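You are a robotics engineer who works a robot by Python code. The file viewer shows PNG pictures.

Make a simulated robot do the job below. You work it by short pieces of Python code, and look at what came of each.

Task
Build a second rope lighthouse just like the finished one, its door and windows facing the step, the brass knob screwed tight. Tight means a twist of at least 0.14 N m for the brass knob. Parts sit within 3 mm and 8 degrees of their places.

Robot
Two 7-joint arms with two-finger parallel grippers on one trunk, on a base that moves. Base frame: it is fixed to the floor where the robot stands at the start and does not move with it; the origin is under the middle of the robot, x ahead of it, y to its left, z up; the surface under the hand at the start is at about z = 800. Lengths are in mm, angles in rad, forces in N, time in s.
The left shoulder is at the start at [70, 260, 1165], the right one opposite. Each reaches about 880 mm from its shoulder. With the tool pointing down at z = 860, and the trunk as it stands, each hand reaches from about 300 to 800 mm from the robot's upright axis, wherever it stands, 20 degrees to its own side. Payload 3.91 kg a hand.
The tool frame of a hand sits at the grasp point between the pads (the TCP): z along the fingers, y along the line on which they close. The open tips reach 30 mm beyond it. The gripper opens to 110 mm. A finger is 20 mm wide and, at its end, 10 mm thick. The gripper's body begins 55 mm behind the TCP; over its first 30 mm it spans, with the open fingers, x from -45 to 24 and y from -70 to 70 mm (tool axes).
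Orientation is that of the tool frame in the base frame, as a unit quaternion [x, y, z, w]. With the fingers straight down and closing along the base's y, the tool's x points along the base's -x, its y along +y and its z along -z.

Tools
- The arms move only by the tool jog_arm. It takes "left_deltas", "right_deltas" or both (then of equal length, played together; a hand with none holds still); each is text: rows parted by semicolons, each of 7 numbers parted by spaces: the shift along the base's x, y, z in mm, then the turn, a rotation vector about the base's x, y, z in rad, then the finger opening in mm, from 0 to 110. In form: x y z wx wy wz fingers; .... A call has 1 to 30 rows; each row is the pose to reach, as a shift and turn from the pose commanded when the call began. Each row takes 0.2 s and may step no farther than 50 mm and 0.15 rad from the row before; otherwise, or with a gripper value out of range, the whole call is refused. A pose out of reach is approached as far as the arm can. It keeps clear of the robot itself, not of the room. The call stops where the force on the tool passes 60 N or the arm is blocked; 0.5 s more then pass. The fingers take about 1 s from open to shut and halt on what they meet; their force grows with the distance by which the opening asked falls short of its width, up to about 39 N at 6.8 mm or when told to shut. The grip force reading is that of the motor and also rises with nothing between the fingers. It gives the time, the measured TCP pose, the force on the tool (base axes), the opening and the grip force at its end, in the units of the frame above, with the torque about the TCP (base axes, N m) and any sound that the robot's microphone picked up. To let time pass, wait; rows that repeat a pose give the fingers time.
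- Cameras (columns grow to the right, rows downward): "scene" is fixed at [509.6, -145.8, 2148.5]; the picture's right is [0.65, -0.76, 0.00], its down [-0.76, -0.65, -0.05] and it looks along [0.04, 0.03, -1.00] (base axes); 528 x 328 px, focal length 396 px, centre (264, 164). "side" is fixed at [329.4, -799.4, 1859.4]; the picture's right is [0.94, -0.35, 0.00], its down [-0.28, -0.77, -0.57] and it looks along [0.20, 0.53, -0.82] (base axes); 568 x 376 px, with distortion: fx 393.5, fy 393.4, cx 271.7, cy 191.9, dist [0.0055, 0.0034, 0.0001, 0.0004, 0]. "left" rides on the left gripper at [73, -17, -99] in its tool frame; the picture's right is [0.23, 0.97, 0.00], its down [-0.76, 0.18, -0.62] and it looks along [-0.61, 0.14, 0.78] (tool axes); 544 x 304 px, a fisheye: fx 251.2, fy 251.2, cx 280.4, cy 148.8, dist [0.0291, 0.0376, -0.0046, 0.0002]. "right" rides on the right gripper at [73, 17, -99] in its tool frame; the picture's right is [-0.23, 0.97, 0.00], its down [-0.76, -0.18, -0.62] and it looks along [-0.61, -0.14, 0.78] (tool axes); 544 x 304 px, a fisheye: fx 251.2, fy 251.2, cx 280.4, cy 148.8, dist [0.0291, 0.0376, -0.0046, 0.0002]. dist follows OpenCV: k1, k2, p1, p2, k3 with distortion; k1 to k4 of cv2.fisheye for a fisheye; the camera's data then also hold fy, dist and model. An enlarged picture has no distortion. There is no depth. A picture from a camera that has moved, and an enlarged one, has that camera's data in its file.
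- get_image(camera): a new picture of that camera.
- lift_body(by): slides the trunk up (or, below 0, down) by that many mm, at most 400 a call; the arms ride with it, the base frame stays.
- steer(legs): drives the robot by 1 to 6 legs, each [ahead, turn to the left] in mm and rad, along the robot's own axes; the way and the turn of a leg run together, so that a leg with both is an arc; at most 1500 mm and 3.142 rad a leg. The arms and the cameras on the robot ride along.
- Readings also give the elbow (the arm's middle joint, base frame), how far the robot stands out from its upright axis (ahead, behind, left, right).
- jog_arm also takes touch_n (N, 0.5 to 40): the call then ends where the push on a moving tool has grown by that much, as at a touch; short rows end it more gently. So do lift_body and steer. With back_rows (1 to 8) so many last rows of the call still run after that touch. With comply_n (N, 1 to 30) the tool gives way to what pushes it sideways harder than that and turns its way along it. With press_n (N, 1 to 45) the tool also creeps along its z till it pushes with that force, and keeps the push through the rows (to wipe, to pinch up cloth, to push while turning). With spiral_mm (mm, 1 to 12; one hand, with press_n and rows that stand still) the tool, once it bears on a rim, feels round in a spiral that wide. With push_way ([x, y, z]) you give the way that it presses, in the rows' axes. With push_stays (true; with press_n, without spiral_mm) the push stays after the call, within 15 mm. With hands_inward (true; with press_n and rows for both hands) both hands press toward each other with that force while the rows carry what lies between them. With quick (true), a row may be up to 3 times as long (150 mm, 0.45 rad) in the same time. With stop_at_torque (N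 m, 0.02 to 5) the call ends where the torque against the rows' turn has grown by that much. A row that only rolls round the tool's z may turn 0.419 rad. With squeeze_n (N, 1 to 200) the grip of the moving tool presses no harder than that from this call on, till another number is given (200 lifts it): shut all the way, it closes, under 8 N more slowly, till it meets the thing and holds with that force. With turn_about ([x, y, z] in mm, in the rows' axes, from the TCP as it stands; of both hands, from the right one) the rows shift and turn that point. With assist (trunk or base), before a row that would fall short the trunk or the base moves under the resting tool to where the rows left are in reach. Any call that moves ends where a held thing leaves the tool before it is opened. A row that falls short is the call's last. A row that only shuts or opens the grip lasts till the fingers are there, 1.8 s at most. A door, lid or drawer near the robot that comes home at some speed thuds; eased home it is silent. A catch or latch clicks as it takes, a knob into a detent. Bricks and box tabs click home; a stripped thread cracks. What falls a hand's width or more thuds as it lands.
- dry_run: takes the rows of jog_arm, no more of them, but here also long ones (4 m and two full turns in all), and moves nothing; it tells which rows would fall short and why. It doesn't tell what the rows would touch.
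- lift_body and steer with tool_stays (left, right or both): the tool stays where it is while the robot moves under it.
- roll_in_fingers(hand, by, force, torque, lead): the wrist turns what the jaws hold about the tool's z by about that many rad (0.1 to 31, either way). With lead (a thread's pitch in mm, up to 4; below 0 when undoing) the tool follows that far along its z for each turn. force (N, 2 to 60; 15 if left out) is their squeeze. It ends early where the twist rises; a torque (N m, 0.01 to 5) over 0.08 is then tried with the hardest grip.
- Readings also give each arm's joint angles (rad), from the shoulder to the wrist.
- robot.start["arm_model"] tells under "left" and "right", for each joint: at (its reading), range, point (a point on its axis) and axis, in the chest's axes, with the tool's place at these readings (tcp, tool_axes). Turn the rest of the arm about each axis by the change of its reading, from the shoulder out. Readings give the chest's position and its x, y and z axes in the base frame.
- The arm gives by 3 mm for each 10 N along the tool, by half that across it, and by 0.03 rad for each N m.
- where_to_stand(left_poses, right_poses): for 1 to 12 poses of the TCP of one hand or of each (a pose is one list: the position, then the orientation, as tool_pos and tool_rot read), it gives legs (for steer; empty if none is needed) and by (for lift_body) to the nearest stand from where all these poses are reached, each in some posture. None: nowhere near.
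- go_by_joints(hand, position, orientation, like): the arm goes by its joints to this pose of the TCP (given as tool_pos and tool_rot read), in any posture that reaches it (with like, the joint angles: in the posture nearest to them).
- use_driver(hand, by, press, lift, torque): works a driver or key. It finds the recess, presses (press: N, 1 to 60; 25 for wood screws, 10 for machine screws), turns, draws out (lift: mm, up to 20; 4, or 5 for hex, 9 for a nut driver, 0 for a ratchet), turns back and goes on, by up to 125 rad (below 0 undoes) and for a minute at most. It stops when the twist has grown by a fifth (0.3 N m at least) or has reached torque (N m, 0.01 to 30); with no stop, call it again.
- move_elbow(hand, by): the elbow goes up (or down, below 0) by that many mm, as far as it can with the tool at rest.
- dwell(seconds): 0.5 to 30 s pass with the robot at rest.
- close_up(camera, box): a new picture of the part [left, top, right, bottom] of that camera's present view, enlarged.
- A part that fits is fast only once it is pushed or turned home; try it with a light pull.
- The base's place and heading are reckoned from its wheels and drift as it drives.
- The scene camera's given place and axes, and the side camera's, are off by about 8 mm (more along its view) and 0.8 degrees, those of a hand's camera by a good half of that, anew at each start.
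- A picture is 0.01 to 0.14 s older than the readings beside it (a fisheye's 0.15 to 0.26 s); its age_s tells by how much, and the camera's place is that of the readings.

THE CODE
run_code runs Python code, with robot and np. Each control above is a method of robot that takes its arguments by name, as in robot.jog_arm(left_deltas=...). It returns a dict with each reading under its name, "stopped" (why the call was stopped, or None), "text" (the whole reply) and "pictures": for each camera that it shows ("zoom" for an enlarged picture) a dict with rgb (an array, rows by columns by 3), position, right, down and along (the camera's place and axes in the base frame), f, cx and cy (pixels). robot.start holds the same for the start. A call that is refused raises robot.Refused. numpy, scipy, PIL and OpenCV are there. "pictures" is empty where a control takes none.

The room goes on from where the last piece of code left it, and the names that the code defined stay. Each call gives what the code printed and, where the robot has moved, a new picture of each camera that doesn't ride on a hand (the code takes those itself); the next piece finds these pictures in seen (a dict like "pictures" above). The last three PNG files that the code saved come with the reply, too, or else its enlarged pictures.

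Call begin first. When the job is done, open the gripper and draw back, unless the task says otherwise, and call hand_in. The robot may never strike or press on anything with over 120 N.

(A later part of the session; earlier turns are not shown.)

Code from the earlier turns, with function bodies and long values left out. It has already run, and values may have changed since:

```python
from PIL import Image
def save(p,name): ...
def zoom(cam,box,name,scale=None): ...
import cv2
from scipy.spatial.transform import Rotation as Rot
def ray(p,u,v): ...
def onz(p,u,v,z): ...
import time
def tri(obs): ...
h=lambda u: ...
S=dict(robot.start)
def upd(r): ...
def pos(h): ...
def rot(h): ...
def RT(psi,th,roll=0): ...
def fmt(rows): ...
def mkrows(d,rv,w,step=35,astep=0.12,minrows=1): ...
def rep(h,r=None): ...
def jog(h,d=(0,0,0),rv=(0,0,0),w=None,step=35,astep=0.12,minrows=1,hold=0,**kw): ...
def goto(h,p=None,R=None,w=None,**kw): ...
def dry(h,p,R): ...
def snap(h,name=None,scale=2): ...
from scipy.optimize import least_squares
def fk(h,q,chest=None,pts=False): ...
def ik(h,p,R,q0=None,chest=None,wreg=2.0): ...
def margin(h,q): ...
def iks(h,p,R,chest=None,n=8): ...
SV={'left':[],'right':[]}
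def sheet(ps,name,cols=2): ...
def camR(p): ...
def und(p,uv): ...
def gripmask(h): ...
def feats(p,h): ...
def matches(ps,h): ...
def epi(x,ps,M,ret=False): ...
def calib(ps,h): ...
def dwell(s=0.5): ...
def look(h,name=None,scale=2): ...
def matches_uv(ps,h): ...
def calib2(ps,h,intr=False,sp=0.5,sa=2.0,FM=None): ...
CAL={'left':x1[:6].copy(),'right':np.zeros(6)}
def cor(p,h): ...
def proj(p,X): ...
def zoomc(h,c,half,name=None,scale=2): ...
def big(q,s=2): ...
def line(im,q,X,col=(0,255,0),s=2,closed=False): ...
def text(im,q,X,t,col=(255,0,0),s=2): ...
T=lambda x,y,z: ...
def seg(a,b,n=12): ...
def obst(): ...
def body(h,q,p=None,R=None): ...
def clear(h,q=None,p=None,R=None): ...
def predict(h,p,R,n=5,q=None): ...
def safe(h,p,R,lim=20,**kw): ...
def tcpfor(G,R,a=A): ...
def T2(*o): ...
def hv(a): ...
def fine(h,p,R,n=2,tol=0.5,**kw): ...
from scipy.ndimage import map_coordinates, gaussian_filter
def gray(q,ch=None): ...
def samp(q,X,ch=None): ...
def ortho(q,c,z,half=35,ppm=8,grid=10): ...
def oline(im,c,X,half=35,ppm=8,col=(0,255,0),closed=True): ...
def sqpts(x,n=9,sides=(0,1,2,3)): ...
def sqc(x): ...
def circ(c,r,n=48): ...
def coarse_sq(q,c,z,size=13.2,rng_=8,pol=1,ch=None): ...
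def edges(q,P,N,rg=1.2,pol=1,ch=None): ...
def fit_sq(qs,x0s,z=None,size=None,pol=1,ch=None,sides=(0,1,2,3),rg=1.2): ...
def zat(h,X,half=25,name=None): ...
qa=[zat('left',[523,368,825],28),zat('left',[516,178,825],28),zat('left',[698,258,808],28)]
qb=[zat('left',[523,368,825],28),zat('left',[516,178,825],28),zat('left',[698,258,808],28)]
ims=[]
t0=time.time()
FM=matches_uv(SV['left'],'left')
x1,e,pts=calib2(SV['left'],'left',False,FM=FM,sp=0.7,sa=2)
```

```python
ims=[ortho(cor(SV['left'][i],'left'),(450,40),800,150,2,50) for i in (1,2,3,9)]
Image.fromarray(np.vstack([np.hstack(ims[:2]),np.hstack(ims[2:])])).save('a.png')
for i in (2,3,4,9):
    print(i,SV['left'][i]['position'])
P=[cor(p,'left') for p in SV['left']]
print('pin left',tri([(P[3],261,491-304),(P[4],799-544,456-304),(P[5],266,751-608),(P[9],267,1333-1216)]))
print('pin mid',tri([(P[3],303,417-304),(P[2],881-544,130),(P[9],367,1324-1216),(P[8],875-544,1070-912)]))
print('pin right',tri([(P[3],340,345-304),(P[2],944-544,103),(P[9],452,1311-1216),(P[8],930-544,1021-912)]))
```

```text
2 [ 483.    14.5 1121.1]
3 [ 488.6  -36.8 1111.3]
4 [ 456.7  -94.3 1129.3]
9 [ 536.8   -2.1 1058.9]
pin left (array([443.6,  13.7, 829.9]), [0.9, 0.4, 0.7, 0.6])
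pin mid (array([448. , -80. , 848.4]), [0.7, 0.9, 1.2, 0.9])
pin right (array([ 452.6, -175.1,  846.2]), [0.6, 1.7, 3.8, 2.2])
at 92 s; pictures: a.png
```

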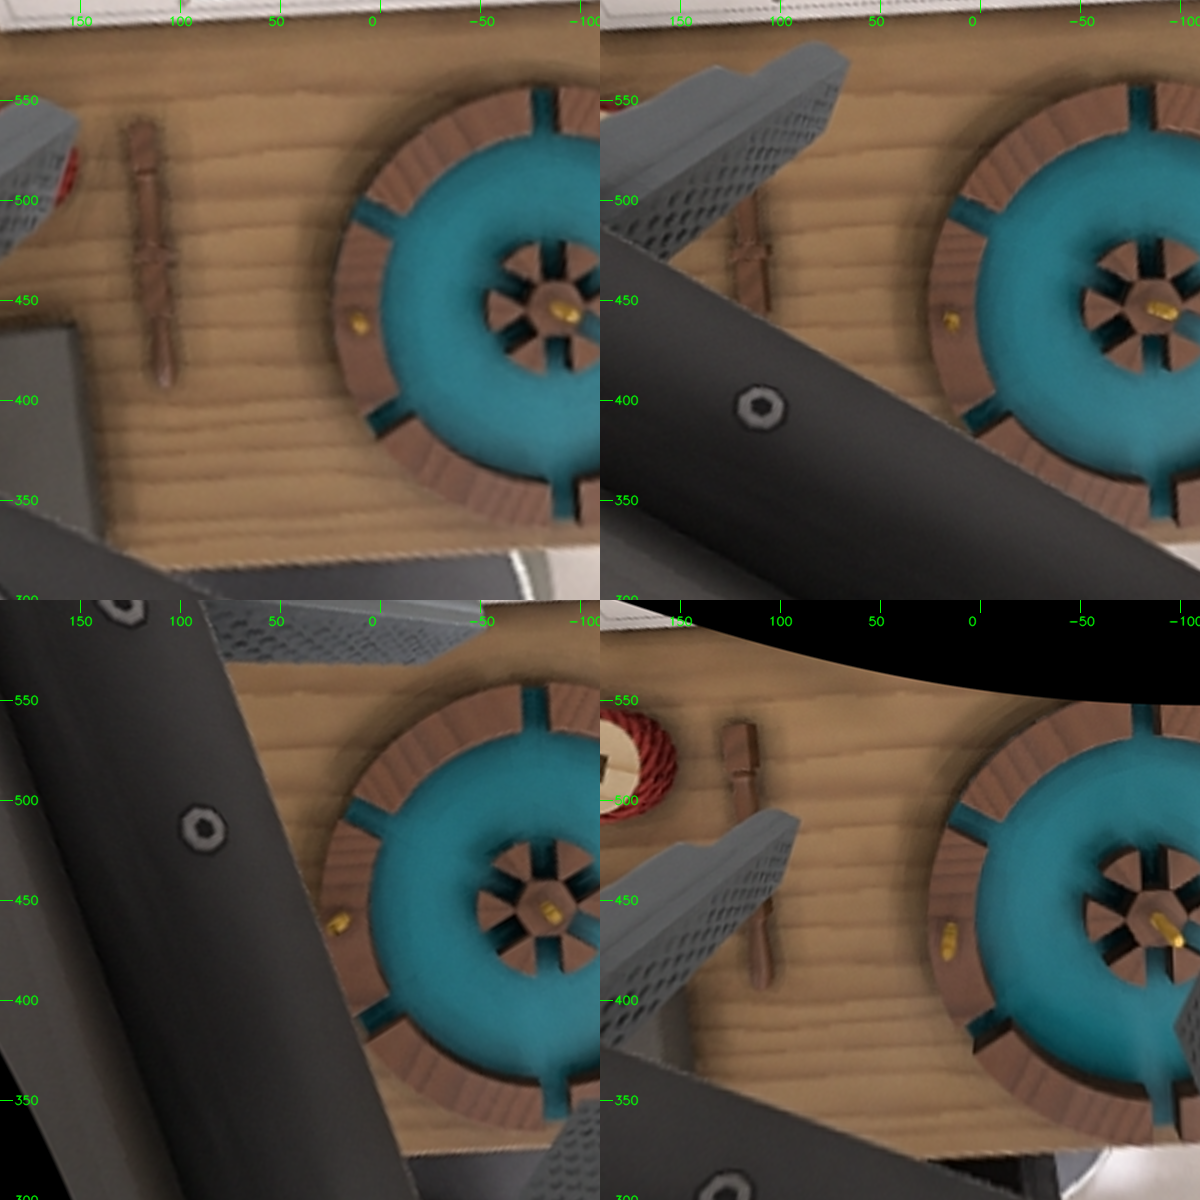

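```python
ST=np.array([365,75.])
def locate(h,c,z,name='a.png',half=None,rng_=7,r=None,size=12.9,ch=None):
    dwell(0.5); p=cor(snap(h),h); X=np.array([c[0],c[1],z])
    d=np.linalg.norm(X-p['position'])
    q=zoomc(h,proj(p,X)[0],half or max(28,int(251*42/d)))
    x0=coarse_sq(q,c,z,size,rng_,ch=ch); x,e=fit_sq([q],[x0],z=z,ch=ch); x,e=fit_sq([q],[x],z=z,rg=0.5,ch=ch)
    im=ortho(q,x,z,40,8); oline(im,x,sqc(x),40,8)
    if r: oline(im,x,circ(x,r),40,8)
    raw=cv2.resize(q['rgb'],(640,640)); full=cv2.resize(p['rgb'],(1280,715))
    if name: Image.fromarray(np.vstack([np.hstack([im,raw]),full])).save(name)
    print('located',x,e); return x,q
safe('left',[535,330,1090],RT(30,15))
safe('left',[525,369,1060],RT(84,0),w=76)
safe('left',[525,369,900],RT(84,0))
x,q=locate('left',(525,369),823,r=28.5)
```

```text
SHORT 4.0 0.005 time: 93.7
left_tool_pos: [531.5, 328.1, 1090.0]
left_tool_rot: [0.957, 0.259, 0.127, -0.034]
left_force: [-0.5, -0.5, -0.4]
left_wrist_torque: [0.0, -0.02, 0.03]
left_width: 109.8
left_grasp_force: 0.0
left_joint angles: [2.049, 0.696, -2.114, 1.965, -1.269, -0.01, 0.166]
left_elbow: [347.8, 481.3,
   left [ 531.5  328.1 1090. ] q [2.049, 0.696, -2.114, 1.965, -1.269, -0.01, 0.166] clear [(151, 'grip', 'post'), (168, 'upper', 'lwall')]
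   left [ 527.3  367.7 1059. ] q [1.932, 0.794, -2.056, 1.733, -1.302, 0.216, 0.798] clear [(102, 'grip', 'model'), (139, 'upper', 'lwall')]
   left [524.6 371.1 901.2] q [1.616, 0.74, -2.142, 1.593, -1.035, 0.021, 0.747] clear [(70, 'grip', 'model'), (100, 'wrist', 'model')]
located [525.98 368.18 823.    -5.3   13.02] 0.0
at 98 s; pictures: scene, side, a.png
```

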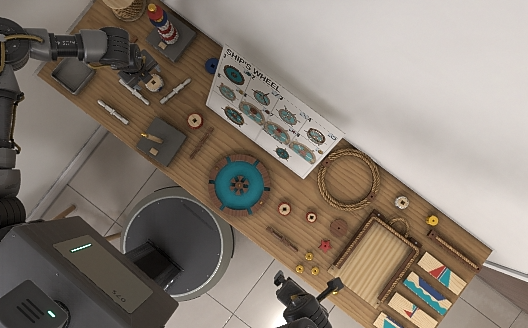

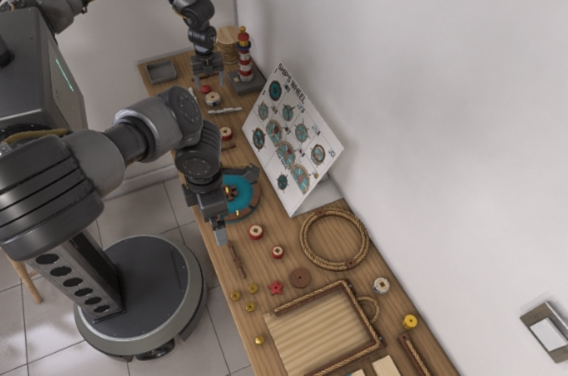

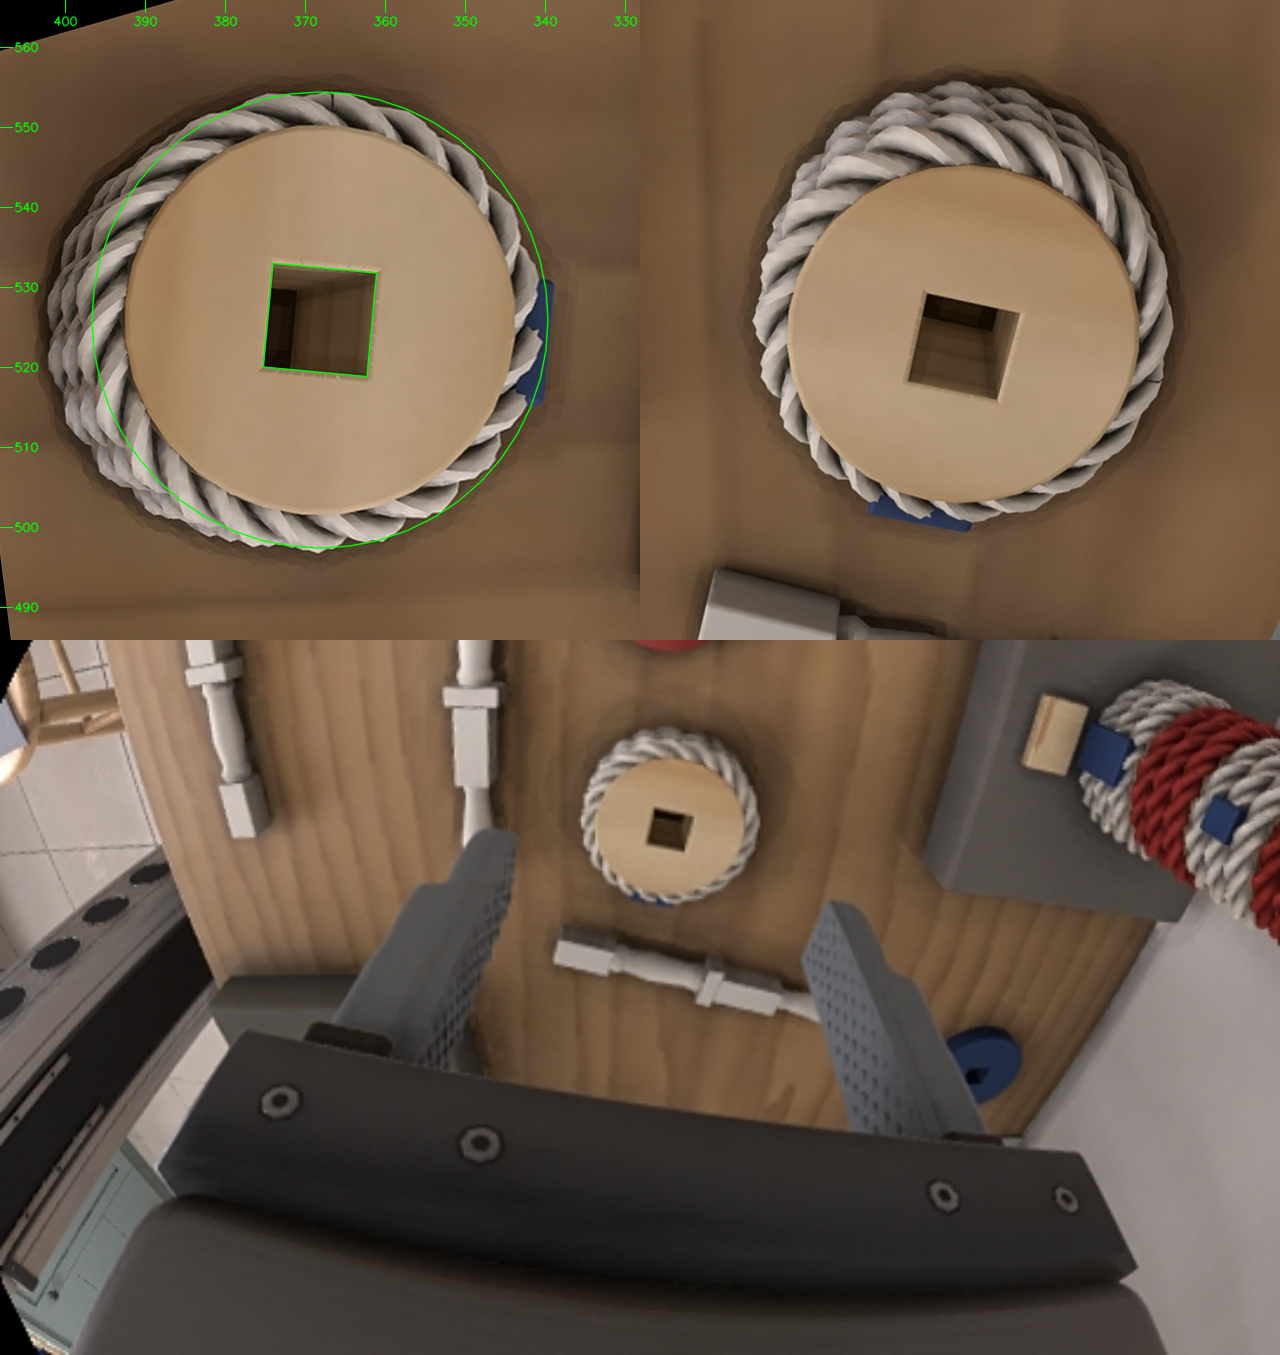

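```python
R=RT(84.7,0)
goto('left',[x[0],x[1],865],R); fine('left',[x[0],x[1],865],R,1)
goto('left',[x[0],x[1],836],R,step=8,touch_n=5); dwell(); rep('left')
x2,q2=locate('left',x,823,'b.png',r=28.5)
print(fit_sq([q,q2],[x,x2],rg=0.5))
jog('left',w=0,squeeze_n=15); dwell(); rep('left'); zpick=pos('left')[2]
jog('left',d=(0,0,60),step=15); rep('left')
hz=823+pos('left')[2]-zpick
x3,q3=locate('left',pos('left'),hz,r=28.5); print(pos('left'))
```

```text
left pos [526.2 368.4 835.6] F [0.4, 0.5, -0.9] T [-0.01, 0.0, 0.0] w 75.6 g 0.0 q [1.463, 0.695, -2.138, 1.463, -0.925, -0.017, 0.695] elb [375.5, 482.8, 1240.6] stop: None
located [527.99 368.86 823.    -5.23  13.05] 0.01
(array([527.29, 366.81, 819.9 ,  -4.94,  13.34]), 0.12)
left pos [525.4 369.5 834.1] F [0.7, 1.0, 0.1] T [-0.03, 0.0, -0.01] w 56.9 g 13.0 q [1.461, 0.693, -2.138, 1.457, -0.925, -0.016, 0.693] elb [375.5, 482.8, 1240.6] stop: None
left pos [526.  369.6 895.6] F [-0.7, 0.3, -0.2] T [0.02, -0.01, 0.0] w 56.9 g 12.5 q [1.593, 0.737, -2.135, 1.576, -1.018, 0.016, 0.747] elb [368.1, 494.7, 1283.2] stop: None
located [526.72 370.49 884.5   -5.25  12.77] 0.01
[526.4 369.7 895.3]
at 107 s; pictures: scene, side, b.png, a.png
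```

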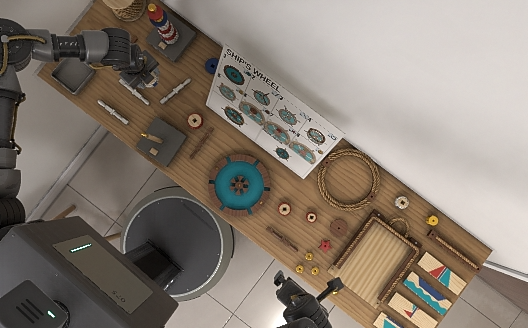

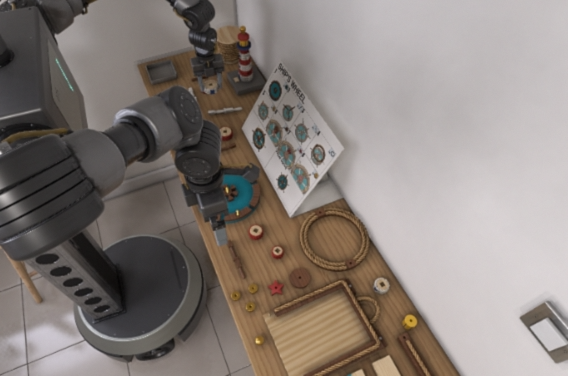

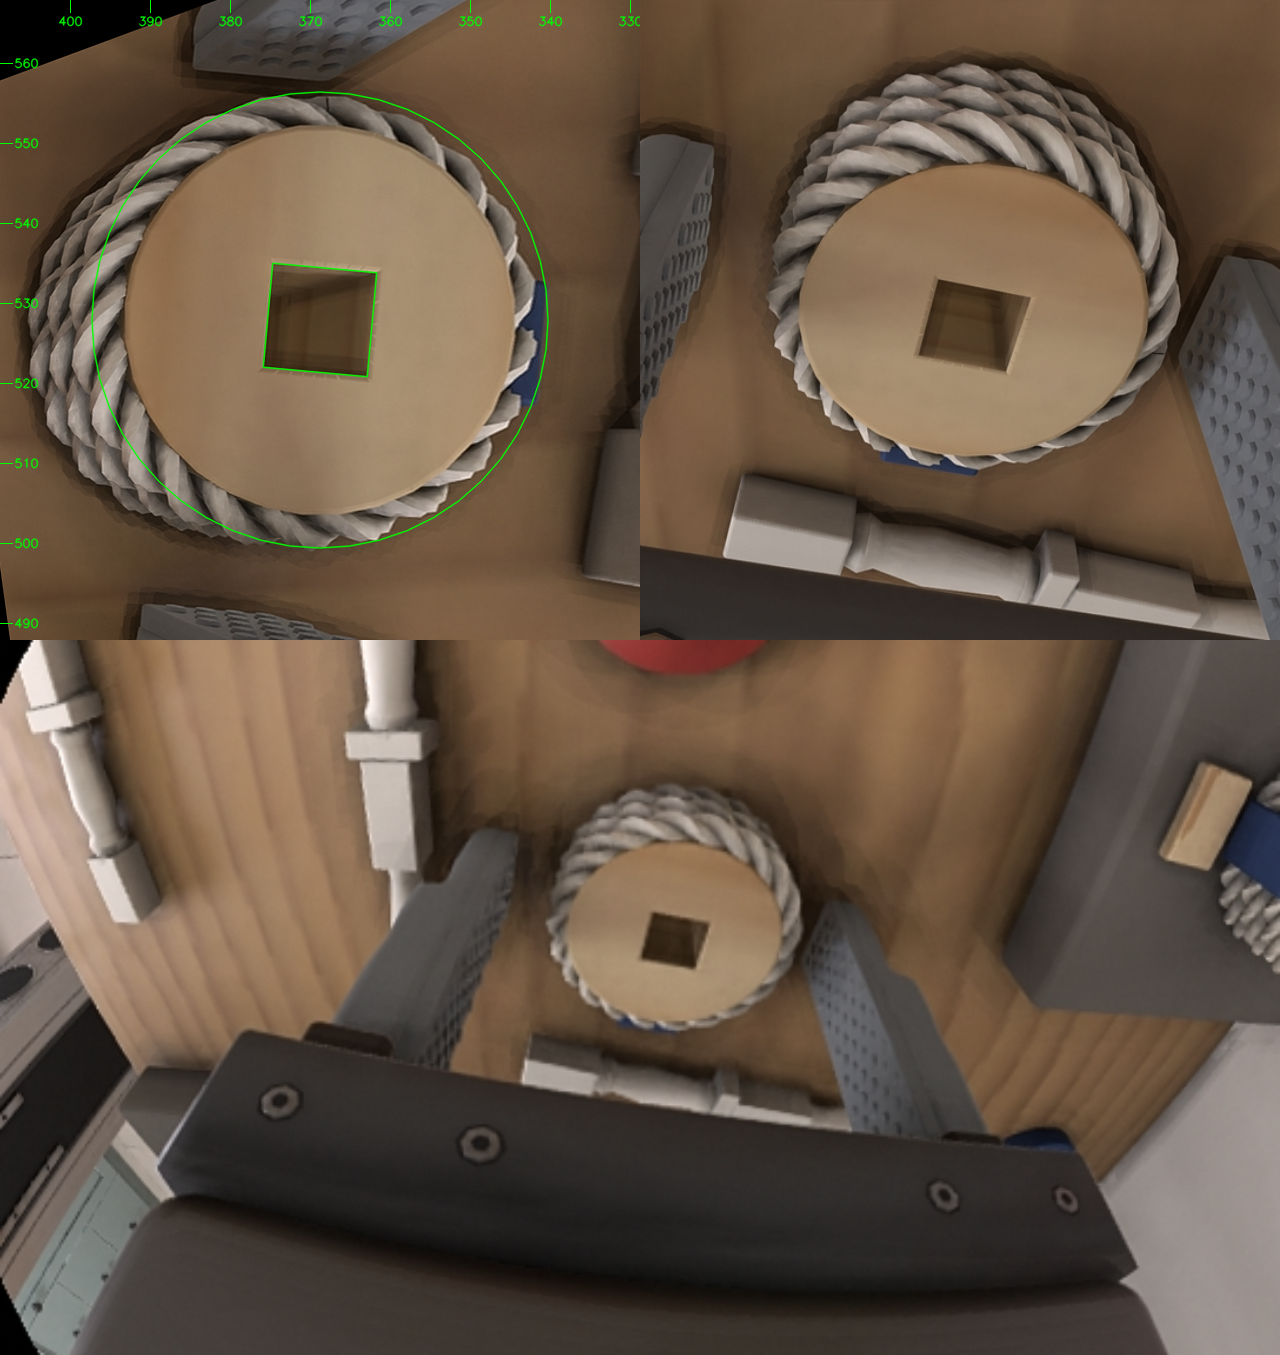

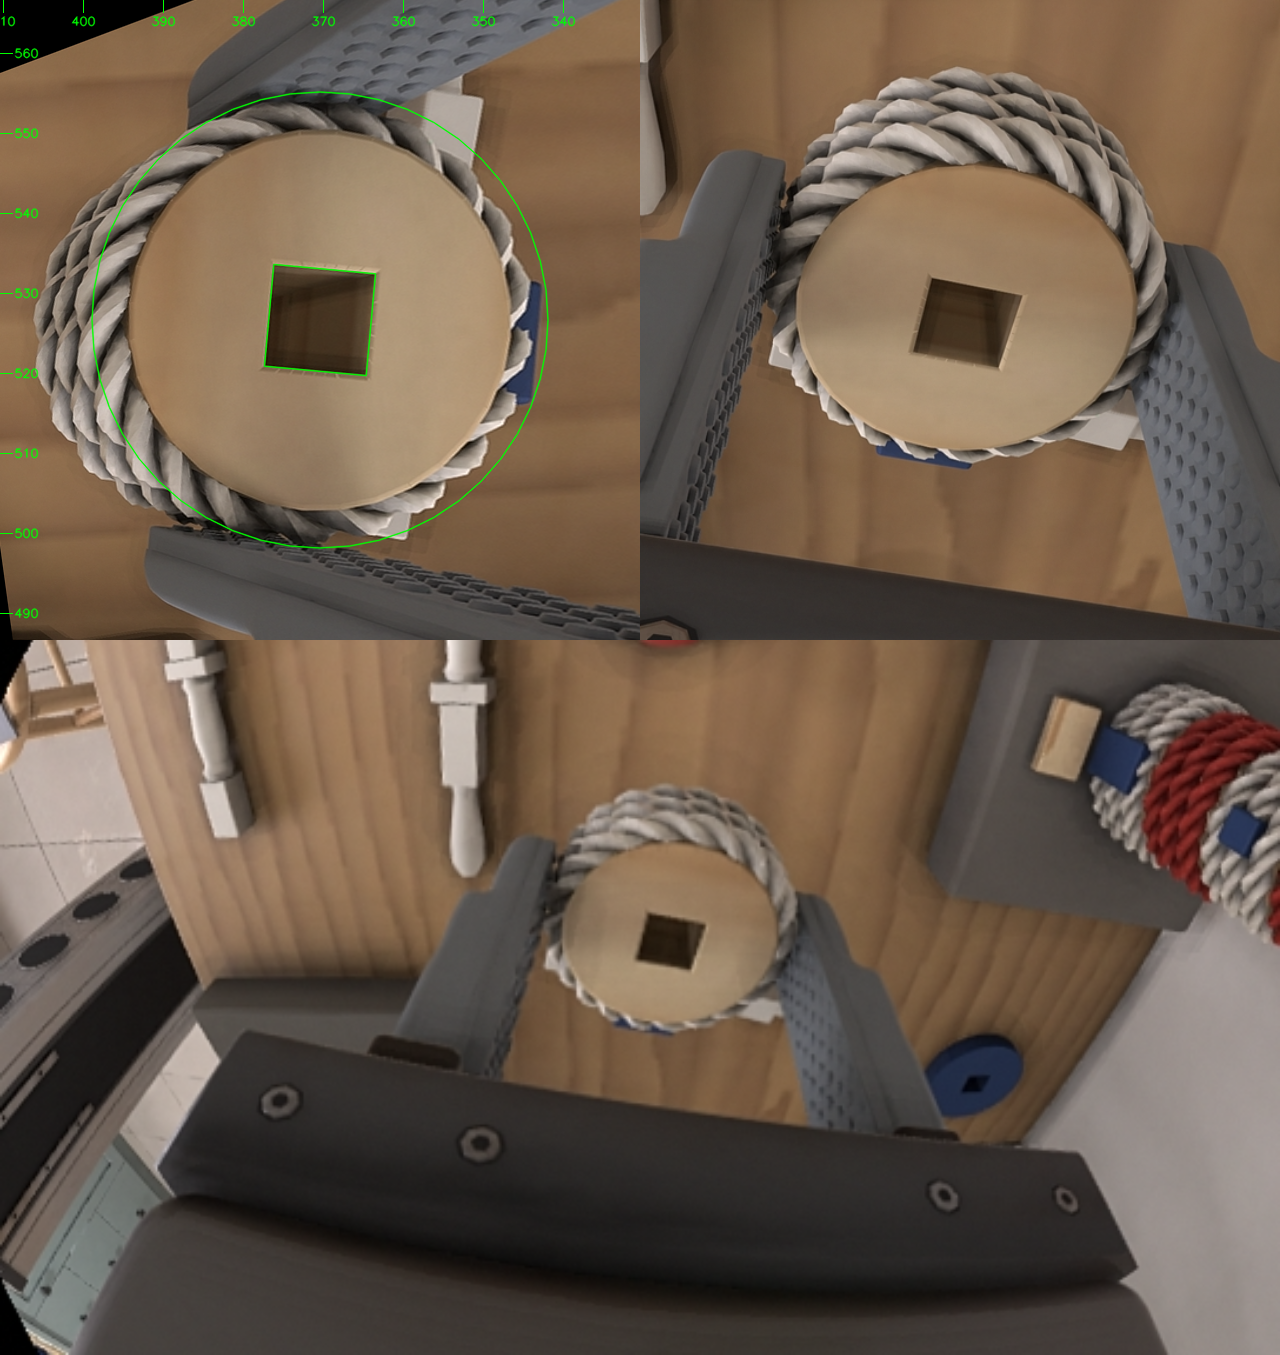

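```python
safe('left',[520,360,1110],RT(70,0))
safe('left',[440,90,1110],RT(20,0))
safe('left',[ST[0],ST[1],1000],RT(7.6,0))
safe('left',[ST[0],ST[1],860],RT(7.6,0),lim=15)
p=look('left','a.png')
```

```text
left [ 517.8  359.6 1109.6] q [2.094, 0.761, -2.14, 1.794, -1.302, 0.316, 0.616] clear [(148, 'upper', 'lwall'), (152, 'grip', 'model')]
   left [ 441.6   90.7 1111. ] q [2.051, 0.225, -1.916, 2.033, -1.155, 0.319, 0.572] clear [(139, 'grip', 'post'), (174, 'neck', 'post')]
   left [366.1  74.9 999.9] q [1.822, 0.096, -2.002, 2.224, -1.1, -0.04, 0.627] clear [(64, 'grip', 'post'), (108, 'neck', 'post')]
SHORT 3.4 0.003 time: 113.8
left_tool_pos: [361.6, 75.4, 860.4]
left_tool_rot: [0.998, 0.066, -0.001, -0.001]
left_force: [0.1, 0.1, -0.7]
left_wrist_torque: [-0.01, 0.02, 0.0]
left_width: 56.9
left_grasp_force: 12.8
left_joint angles: [1.517, 0.049, -2.187, 1.993, -1.018, -0.29, 0.443]
left_elbow: [448.6, 251.6, 1
   left [361.6  75.4 860.4] q [1.517, 0.049, -2.187, 1.993, -1.018, -0.29, 0.443] clear [(62, 'grip', 'post'), (84, 'wrist', 'post')]
at 114 s; pictures: scene, side, a.png
```

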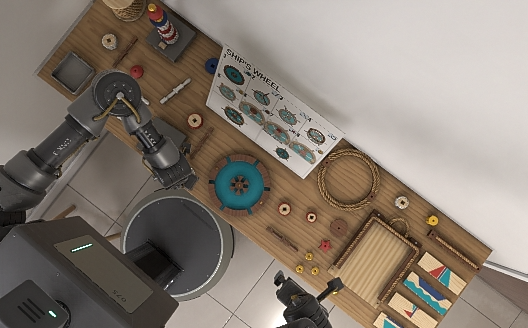

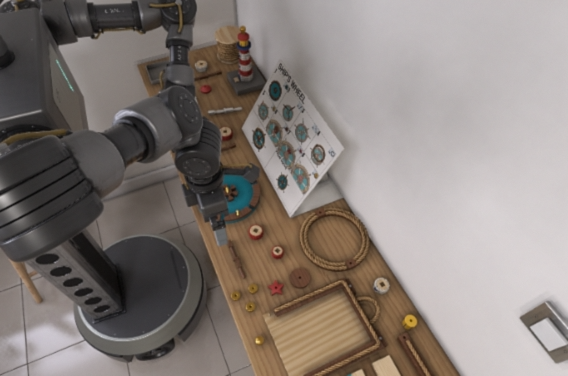

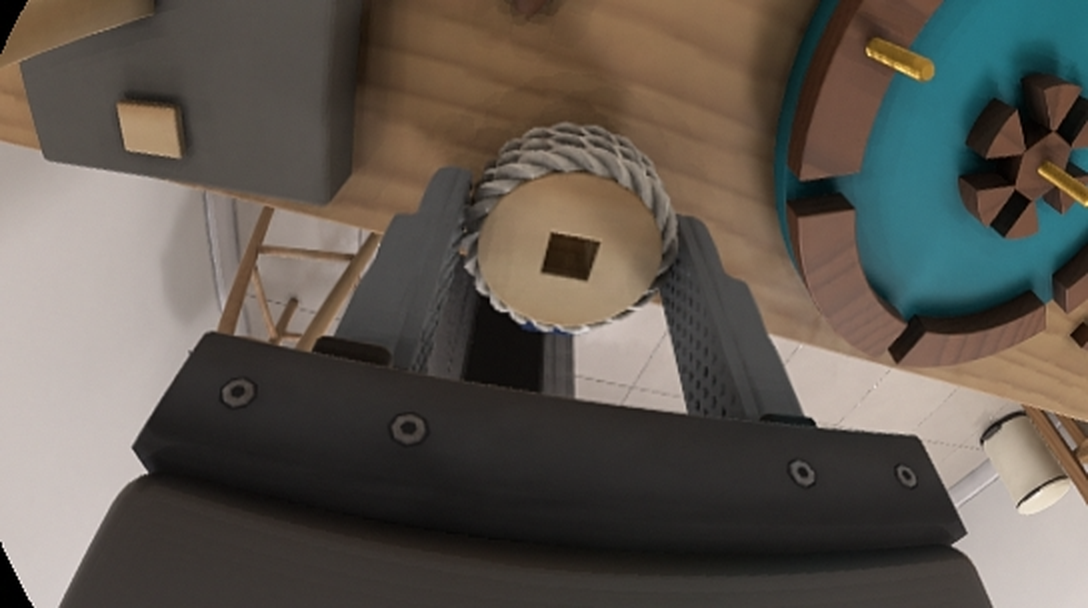

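```python
ST=np.array([368,75.])
goto('left',[ST[0],ST[1],843],RT(7.6,0),step=10)
r=jog('left',d=(0,0,-14),step=1.5,touch_n=2.5); dwell(); rep('left')
jog('left',w=76); dwell(); rep('left')
jog('left',d=(0,0,70),step=20)
x,q=locate('left',ST,823,r=28.5)
```

```text
STOPPED: stopped in row 7 (left hand): the force on the tool changed by as much as was asked; the commanded pose now lies on the row's line, as far along as the tool got
left pos [369.2  72.9 834.4] F [0.8, 1.1, -0.2] T [-0.02, 0.04, 0.02] w 56.9 g 12.3 q [1.461, 0.047, -2.208, 1.908, -0.99, -0.3, 0.368] elb [447.0, 251.1, 1229.8] stop: None
left pos [369.3  72.7 834.2] F [-1.0, -0.4, -1.1] T [-0.04, -0.02, -0.01] w 75.9 g 0.0 q [1.461, 0.047, -2.208, 1.906, -0.99, -0.3, 0.368] elb [447.0, 251.1, 1229.8] stop: None
located [369.39  72.86 823.     7.84  12.92] 0.0
at 121 s; pictures: scene, side, a.png
```

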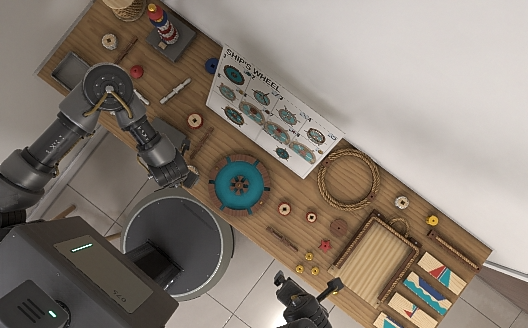

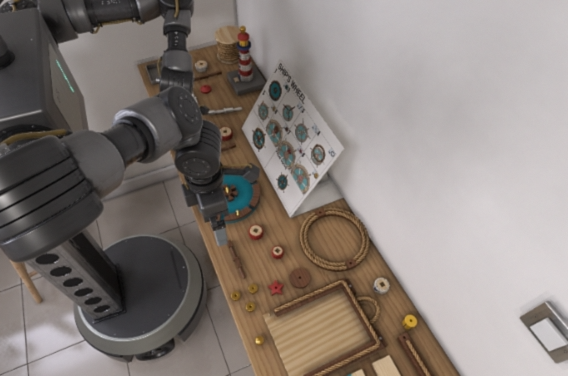

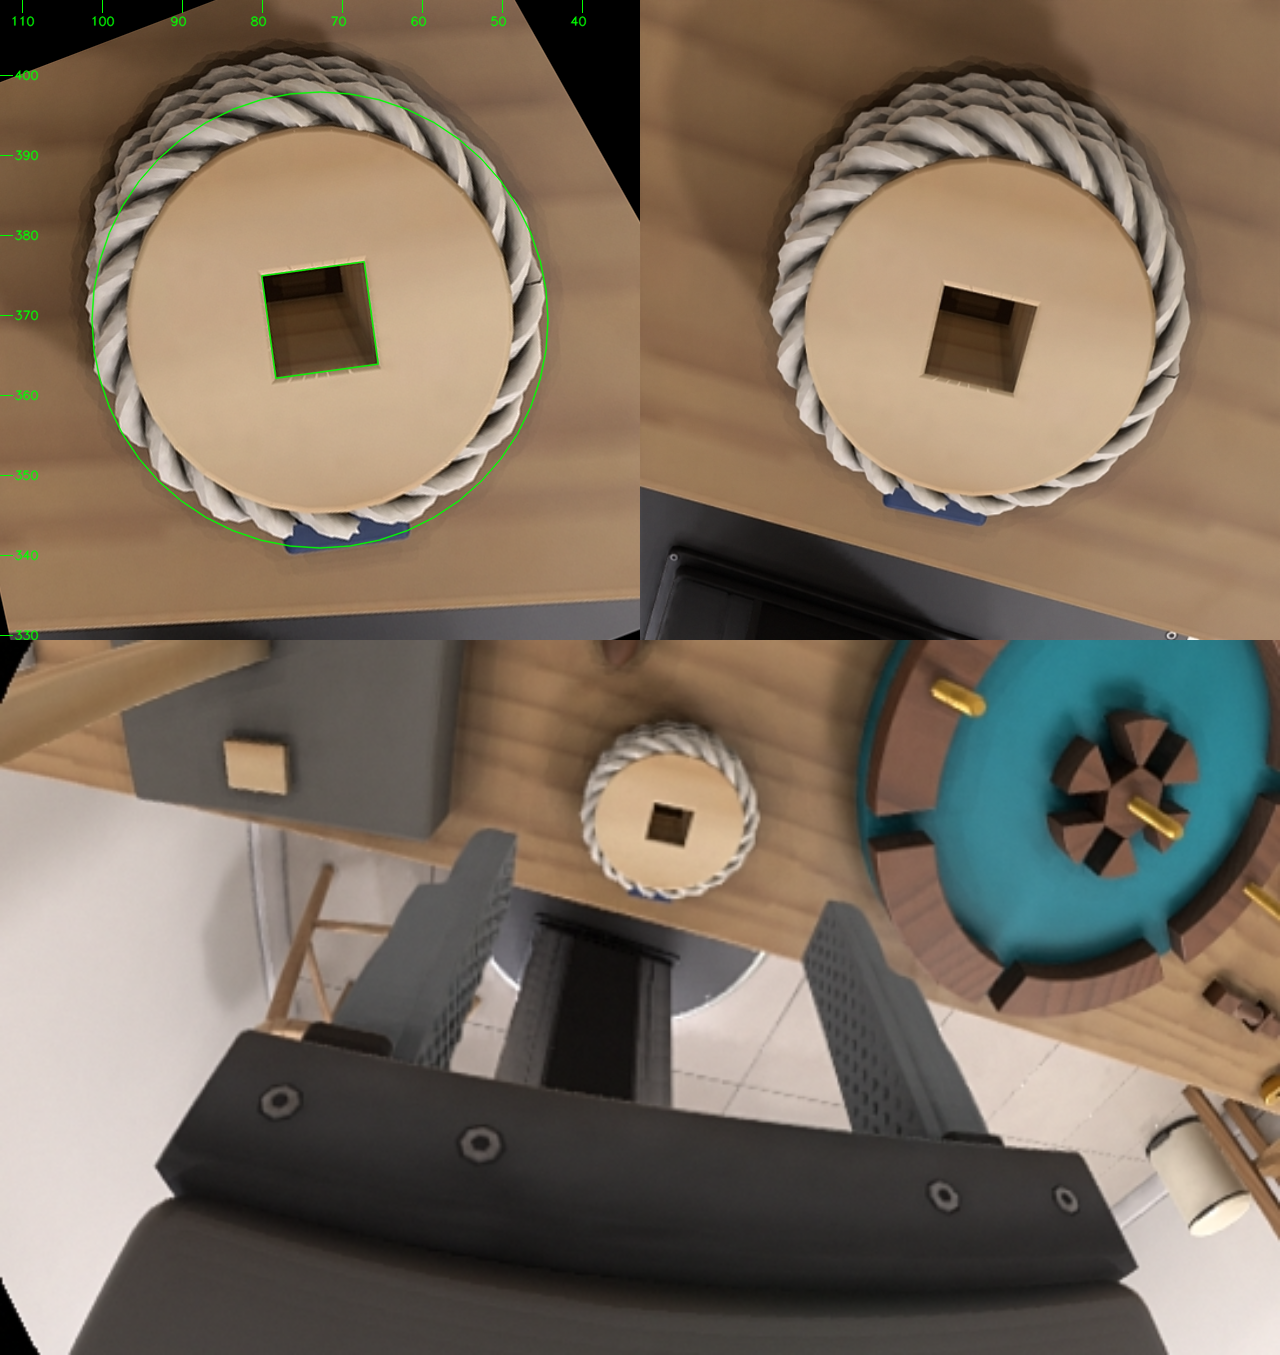

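```python
W1=x.copy()
safe('left',[400,60,1120],RT(0,0))
safe('left',[450,220,1140],RT(-60,25))
safe('left',[470,380,1060],RT(-110,60),w=110)
SV['right']=[]
poses=[([450,-330,1100],20,30),([470,-220,1020],45,35),([470,-130,1000],80,40),([450,-80,980],100,20),([500,-200,990],0,25),([500,-260,980],-30,30),([520,-150,980],30,50),([450,-30,960],60,50),([430,20,950],50,15),([440,60,1050],70,35)]
for i,(pp,psi,th) in enumerate(poses):
    try: safe('right',pp,RT(psi,th))
    except AssertionError as ex: print(i,ex); continue
    SV['right'].append(look('right'))
sheet(SV['right'],'a.png')
```

```text
SHORT 4.7 0.006 time: 122.4
left_tool_pos: [396.4, 61.3, 1122.7]
left_tool_rot: [1.0, 0.0, 0.003, 0.001]
left_force: [0.0, 1.3, 0.2]
left_wrist_torque: [0.02, -0.02, 0.01]
left_width: 75.9
left_grasp_force: 0.0
left_joint angles: [2.07, 0.159, -1.826, 2.143, -1.157, 0.314, 0.415]
left_elbow: [406.1, 289.3, 1465.5]

   left [ 396.4   61.3 1122.7] q [2.07, 0.159, -1.826, 2.143, -1.157, 0.314, 0.415] clear [(158, 'grip', 'post'), (195, 'neck', 'post')]
   left [ 452.8  219.7 1140.3] q [2.056, 0.883, -1.885, 2.3, -1.011, 0.099, -1.152] clear [(117, 'upper', 'lwall'), (127, 'fore', 'lwall')]
   left [ 472.   378.8 1061.4] q [1.798, 0.983, -2.251, 1.393, -0.932, 1.25, -2.946] clear [(88, 'upper', 'lwall'), (98, 'fore', 'lwall')]
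   right [ 450.3 -328.6 1101. ] q [-0.71, 2.189, 0.527, 2.423, -0.717, -0.305, -0.707] clear [(327, 'cam', 'board'), (327, 'cam', 'bwall')]
   right [ 469.3 -222.9 1019.7] q [-1.124, 2.361, 0.621, 2.295, -0.325, -0.41, -1.204] clear [(223, 'grip', 'board'), (246, 'grip', 'table')]
2 right hand would fall short: row 4, 5 (row 4: joint 1, 2 at its end (1 is at the shoulder); short by 6.0 mm and 0.035 rad; another posture of the arm reaches the last pose; with assist the robot looks for a place from which the rows are in reach)
3 right hand would fall short: row 3, 4, 5, 6, 7 (row 3: joint 1, 2 at its end (1 is at the shoulder); short by 6.0 mm and 0.035 rad; another posture of the arm reaches the last pose; with assist the robot looks for a place from which the rows are in reach)
4 right hand would fall short: row 4, 5, 6 (row 4: joint 1, 2 at its end (1 is at the shoulder); short by 11.0 mm and 0.157 rad; another posture of the arm reaches the last pose; with assist the robot looks for a place from which the rows are in reach)
5 right hand would fall short: row 5, 6, 7, 8, 9 (row 5: joint 1, 2 at its end (1 is at the shoulder); short by 8.0 mm and 0.157 rad; another posture of the arm reaches the last pose; with assist the robot looks for a place from which the rows are in reach)
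6 right hand would fall short: row 2, 3 (row 2: joint 1, 2 at its end (1 is at the shoulder); short by 24.0 mm and 0.087 rad; another posture of the arm reaches the last pose; with assist the robot looks for a place from which the rows are in reach)
7 right hand would fall short: row 2, 3, 4, 5 (row 2: joint 1, 2 at its end (1 is at the shoulder); short by 26.0 mm and 0.052 rad; another posture of the arm reaches the last pose; with assist the robot looks for a place from which the rows are in reach)
8 right hand would fall short: row 2, 3, 4, 5, 6 (row 2: joint 1, 2 at its end (1 is at the shoulder); short by 37.0 mm and 0.052 rad; another posture of the arm reaches the last pose; with assist the robot looks for a place from which the rows are in reach)
9 right hand would fall short: row 2, 3, 4, 5, 6 (row 2: joint 1, 2 at its end (1 is at the shoulder); short by 17.0 mm and 0.017 rad; another posture of the arm reaches the last pose; with assist the robot looks for a place from which the rows are in reach)
at 131 s; pictures: scene, side, a.png
```

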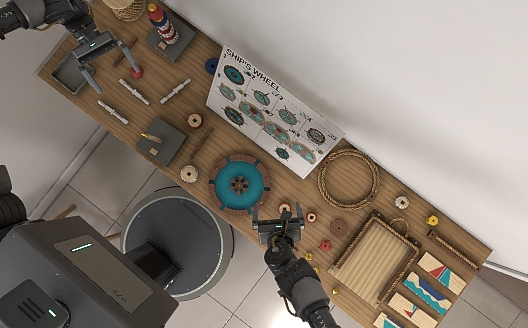

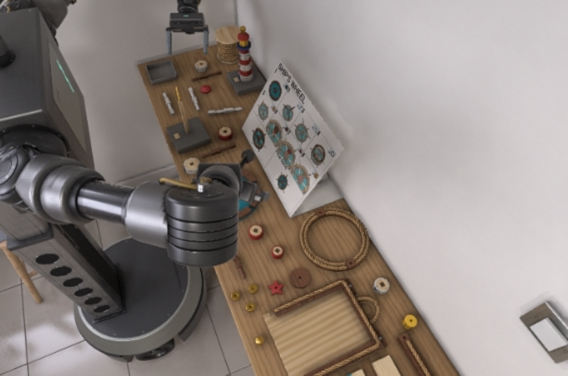

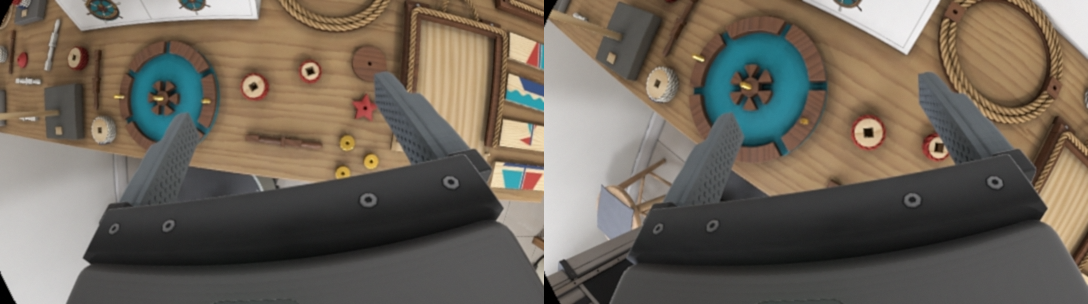

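```python
safe('right',[430,-400,1200],RT(30,30))
Rg=RT(45,35); pg=np.array([440,-330,1200.])
qg,e,el=ik('right',pg,Rg,q0=[1.6,0.8,-1.6,2.2,-0.8,0,-1]); print(qg,e,el)
q0=np.array(S['right_joint angles'])
for s in np.linspace(0,1,7):
    qq=q0+(qg-q0)*s; t,Rt,P=fk('right',qq,pts=True); print(t.round(),P[3].round(),clear('right',qq)[:1])
```

```text
SHORT 4.5 0.003 time: 133.4
left_tool_pos: [471.6, 380.2, 1059.9]
left_tool_rot: [-0.496, 0.71, -0.286, -0.41]
left_force: [0.0, 0.2, -0.4]
left_wrist_torque: [0.02, -0.01, -0.01]
left_width: 110.0
left_grasp_force: 0.1
left_joint angles: [1.806, 0.984, -2.255, 1.396, -0.937, 1.25, -2.944]
left_elbow: [299.7, 562.2
   right [ 427.  -396.8 1199.2] q [-0.148, 1.958, 0.38, 2.313, -0.955, 0.206, -1.065] clear [(351, 'cam', 'bwall'), (368, 'grip', 'bwall')]
[ 2.12  1.29 -1.68  2.33 -1.17  0.21 -1.18] 0.0 [ 186. -615. 1356.]
[ 427. -397. 1199.] [ 121. -606. 1437.] [(351, 'cam', 'bwall')]
[ 410. -430. 1195.] [  76. -624. 1398.] [(376, 'cam', 'bwall')]
[ 405. -430. 1181.] [  64. -635. 1349.] [(386, 'cam', 'bwall')]
[ 412. -406. 1171.] [  82. -639. 1311.] [(377, 'cam', 'bwall')]
[ 424. -370. 1171.] [ 120. -636. 1296.] [(361, 'cam', 'bwall')]
[ 434. -340. 1181.] [ 161. -628. 1312.] [(347, 'cam', 'bwall')]
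[ 441. -330. 1200.] [ 186. -615. 1357.] [(339, 'grip', 'bwall')]
at 133 s; pictures: scene, side
```

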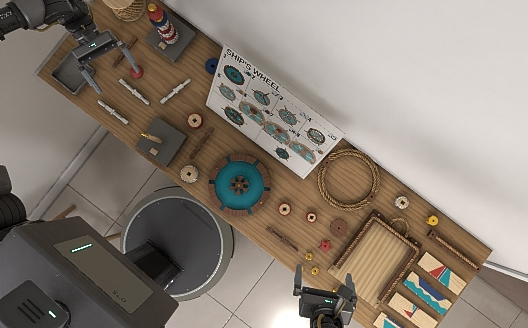

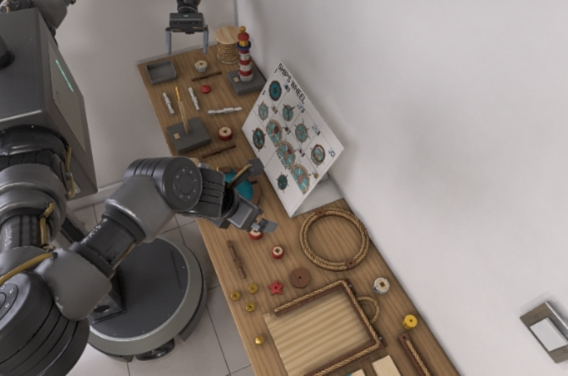

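```python
r=upd(robot.go_by_joints(hand='right',position=list(map(float,pg)),orientation=list(map(float,Rg.as_quat())),like=list(map(float,qg)))); rep('right')
for i,(pp,psi,th) in enumerate(poses[2:]):
    try: safe('right',pp,RT(psi,th))
    except AssertionError as ex: print(i,ex); continue
    SV['right'].append(look('right'))
sheet(SV['right'],'a.png')
```

```text
right pos [ 439.8 -330.9 1198.5] F [-0.4, -0.4, -0.2] T [0.02, 0.01, -0.03] w 109.9 g 0.0 q [2.065, 1.295, -1.599, 2.335, -1.199, 0.213, -1.171] elb [188.5, -615.3, 1349.8] stop: None
   right [ 472.1 -128.8 1000.3] q [1.496, 0.794, -1.78, 2.07, -0.675, -0.044, -1.785] clear [(174, 'grip', 'board'), (218, 'neck', 'board')]
   right [449.4 -78.2 980.5] q [1.623, 0.428, -1.859, 1.972, -0.972, 0.016, -1.789] clear [(173, 'grip', 'board'), (217, 'neck', 'board')]
   right [ 499.1 -200.7  990.2] q [1.726, 0.494, -2.009, 2.171, -1.225, -0.525, 0.066] clear [(203, 'cam', 'board'), (208, 'grip', 'board')]
   right [ 500.8 -260.7  982.3] q [1.82, 0.38, -2.248, 2.164, -1.297, -0.532, 0.733] clear [(180, 'grip', 'board'), (212, 'grip', 'table')]
   right [ 520.9 -151.2  980. ] q [1.457, 0.747, -2.011, 2.192, -0.291, -0.888, -1.269] clear [(176, 'grip', 'board'), (186, 'grip', 'table')]
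   right [449.5 -27.9 959.3] q [1.403, 0.552, -2.021, 2.168, -0.201, -0.653, -1.592] clear [(166, 'grip', 'table'), (185, 'neck', 'table')]
   right [428.8  18.7 951.1] q [1.707, -0.003, -2.03, 1.951, -0.958, -0.258, -0.548] clear [(137, 'grip', 'post'), (168, 'cam', 'post')]
   right [ 438.9   61.5 1050.5] q [1.777, 0.18, -1.89, 2.072, -0.721, -0.312, -0.998] clear [(155, 'grip', 'post'), (185, 'neck', 'post')]
at 158 s; pictures: scene, side, a.png
```

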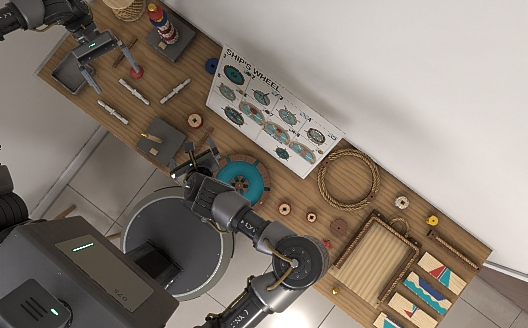

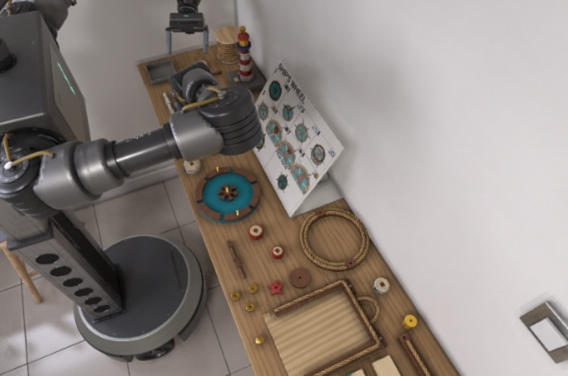

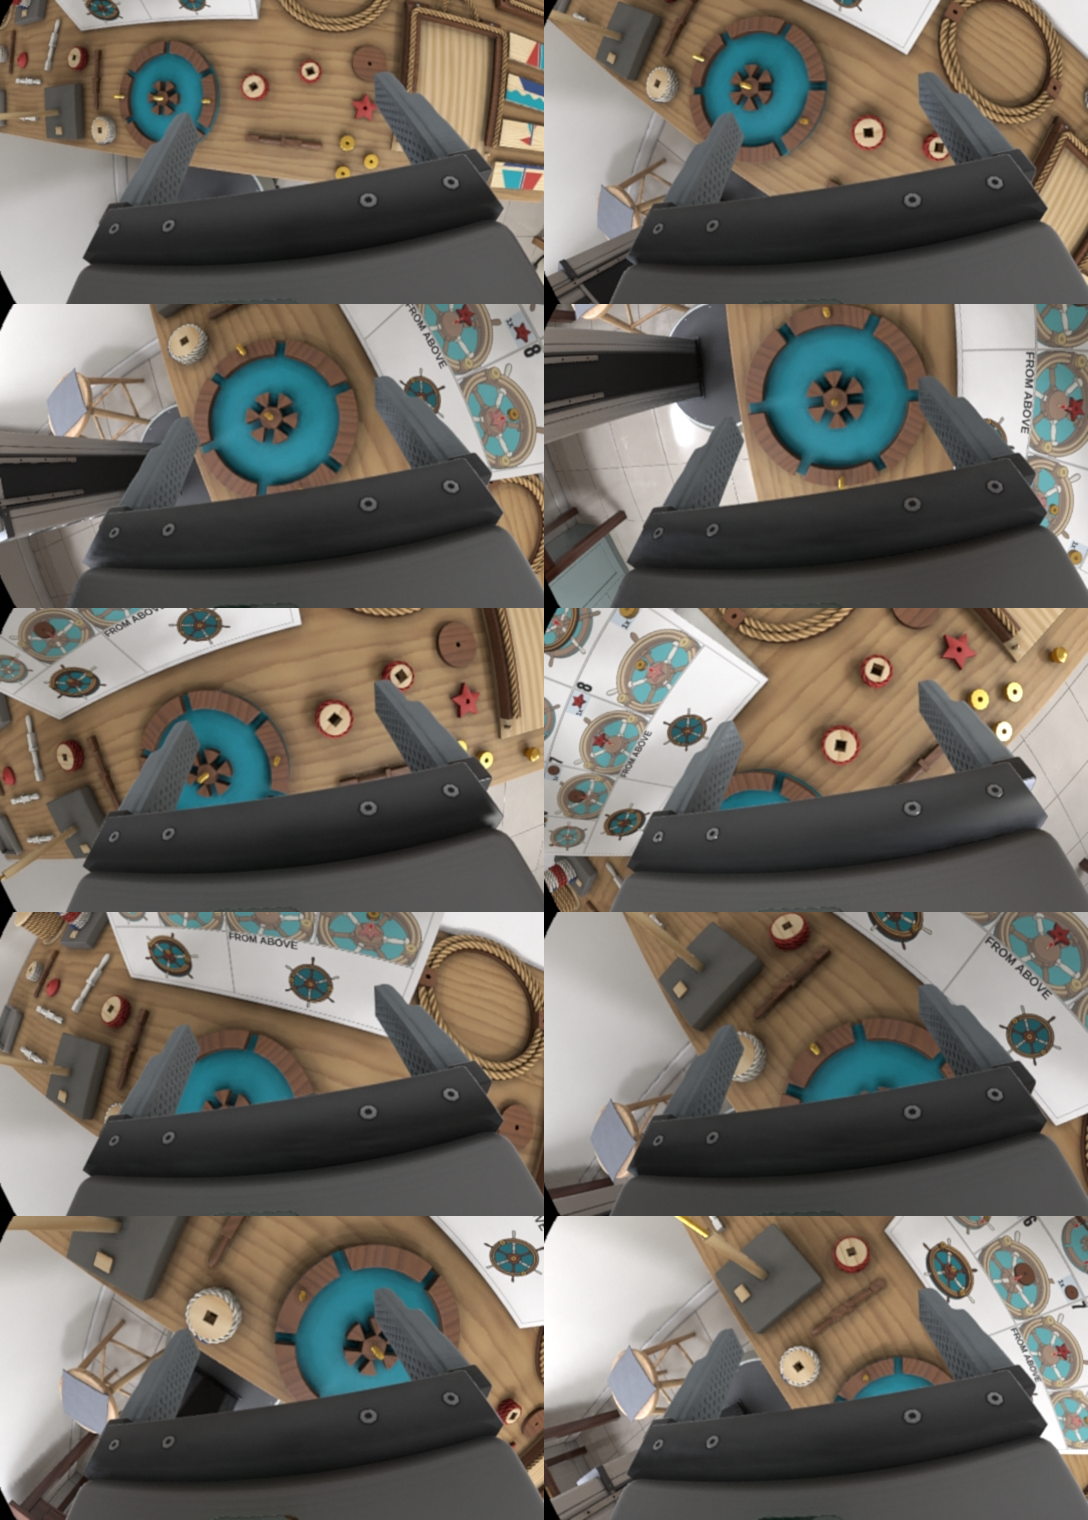

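```python
FMr=matches_uv(SV['right'],'right')
xr,e,pts=calib2(SV['right'],'right',False,FM=FMr,sp=0.6,sa=1.5)
CAL['right']=xr[:6].copy()
g=pts[(np.abs(e)<0.3)&(pts[:,2]>780)&(pts[:,2]<840)&(pts[:,3]>0.2)]
print(np.histogram(g[:,2],bins=np.arange(780,840,2))[0])
def totool(p):
    q=dict(p); Rt=p['tr'].as_matrix()
    q['position']=Rt.T@(np.array(p['position'])-p['tp']); q['right'],q['down'],q['along']=(Rt.T@camR(p)).T; return q
NOM={}
for h_,uvs in (('left',[(238,391),(408,429),(802,472),(906,475)]),('right',[(228,457),(336,451),(737,400),(902,364)])):
    ts=[totool(p) for p in SV[h_]]
    n=dict(ts[0]); n['position']=np.median([t['position'] for t in ts],0); Rm=Rot.from_matrix([camR(t) for t in ts]).mean().as_matrix(); n['right'],n['down'],n['along']=Rm.T; NOM[h_]=n
    print(h_,n['position'].round(2),Rm.T.round(4))
    for u,v in uvs:
        o,d=ray(cor(n,h_),h(u),h(v)); print('   ',(o+d*(24-o[0])/d[0]).round(2))
```

```text
x [ 1.08  3.82  4.15 -0.04  2.52 -4.03  0.   -0.   -0.  ] med 0.259 sd [0.48 0.52 1.19 1.21 0.98 1.96 0.01 0.01 0.01]
view rms [0.39 0.2  0.5  0.66 0.75 0.84]
[ 0  0  0  2  0  0  3  4 10 27 23 12 11  6  7  7  8  4  4  8 21 40  7  4
  5  9  7  4  0]
left [ 72.96 -16.96 -98.3 ] [[ 2.266e-01  9.740e-01 -3.000e-04]
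 [-7.619e-01  1.771e-01 -6.231e-01]
 [-6.068e-01  1.414e-01  7.822e-01]]
    [ 24.   -45.32 -65.1 ]
    [ 24.   -24.37 -65.35]
    [ 24.    26.57 -65.19]
    [ 24.    47.54 -65.19]
right [ 73.86  16.75 -99.66] [[-2.267e-01  9.740e-01  8.000e-04]
 [-7.615e-01 -1.767e-01 -6.237e-01]
 [-6.073e-01 -1.420e-01  7.817e-01]]
    [ 24.   -43.2  -65.24]
    [ 24.   -23.15 -65.18]
    [ 24.    25.98 -65.14]
    [ 24.    46.16 -65.01]
at 158 s; pictures: none, as the robot has not moved
```

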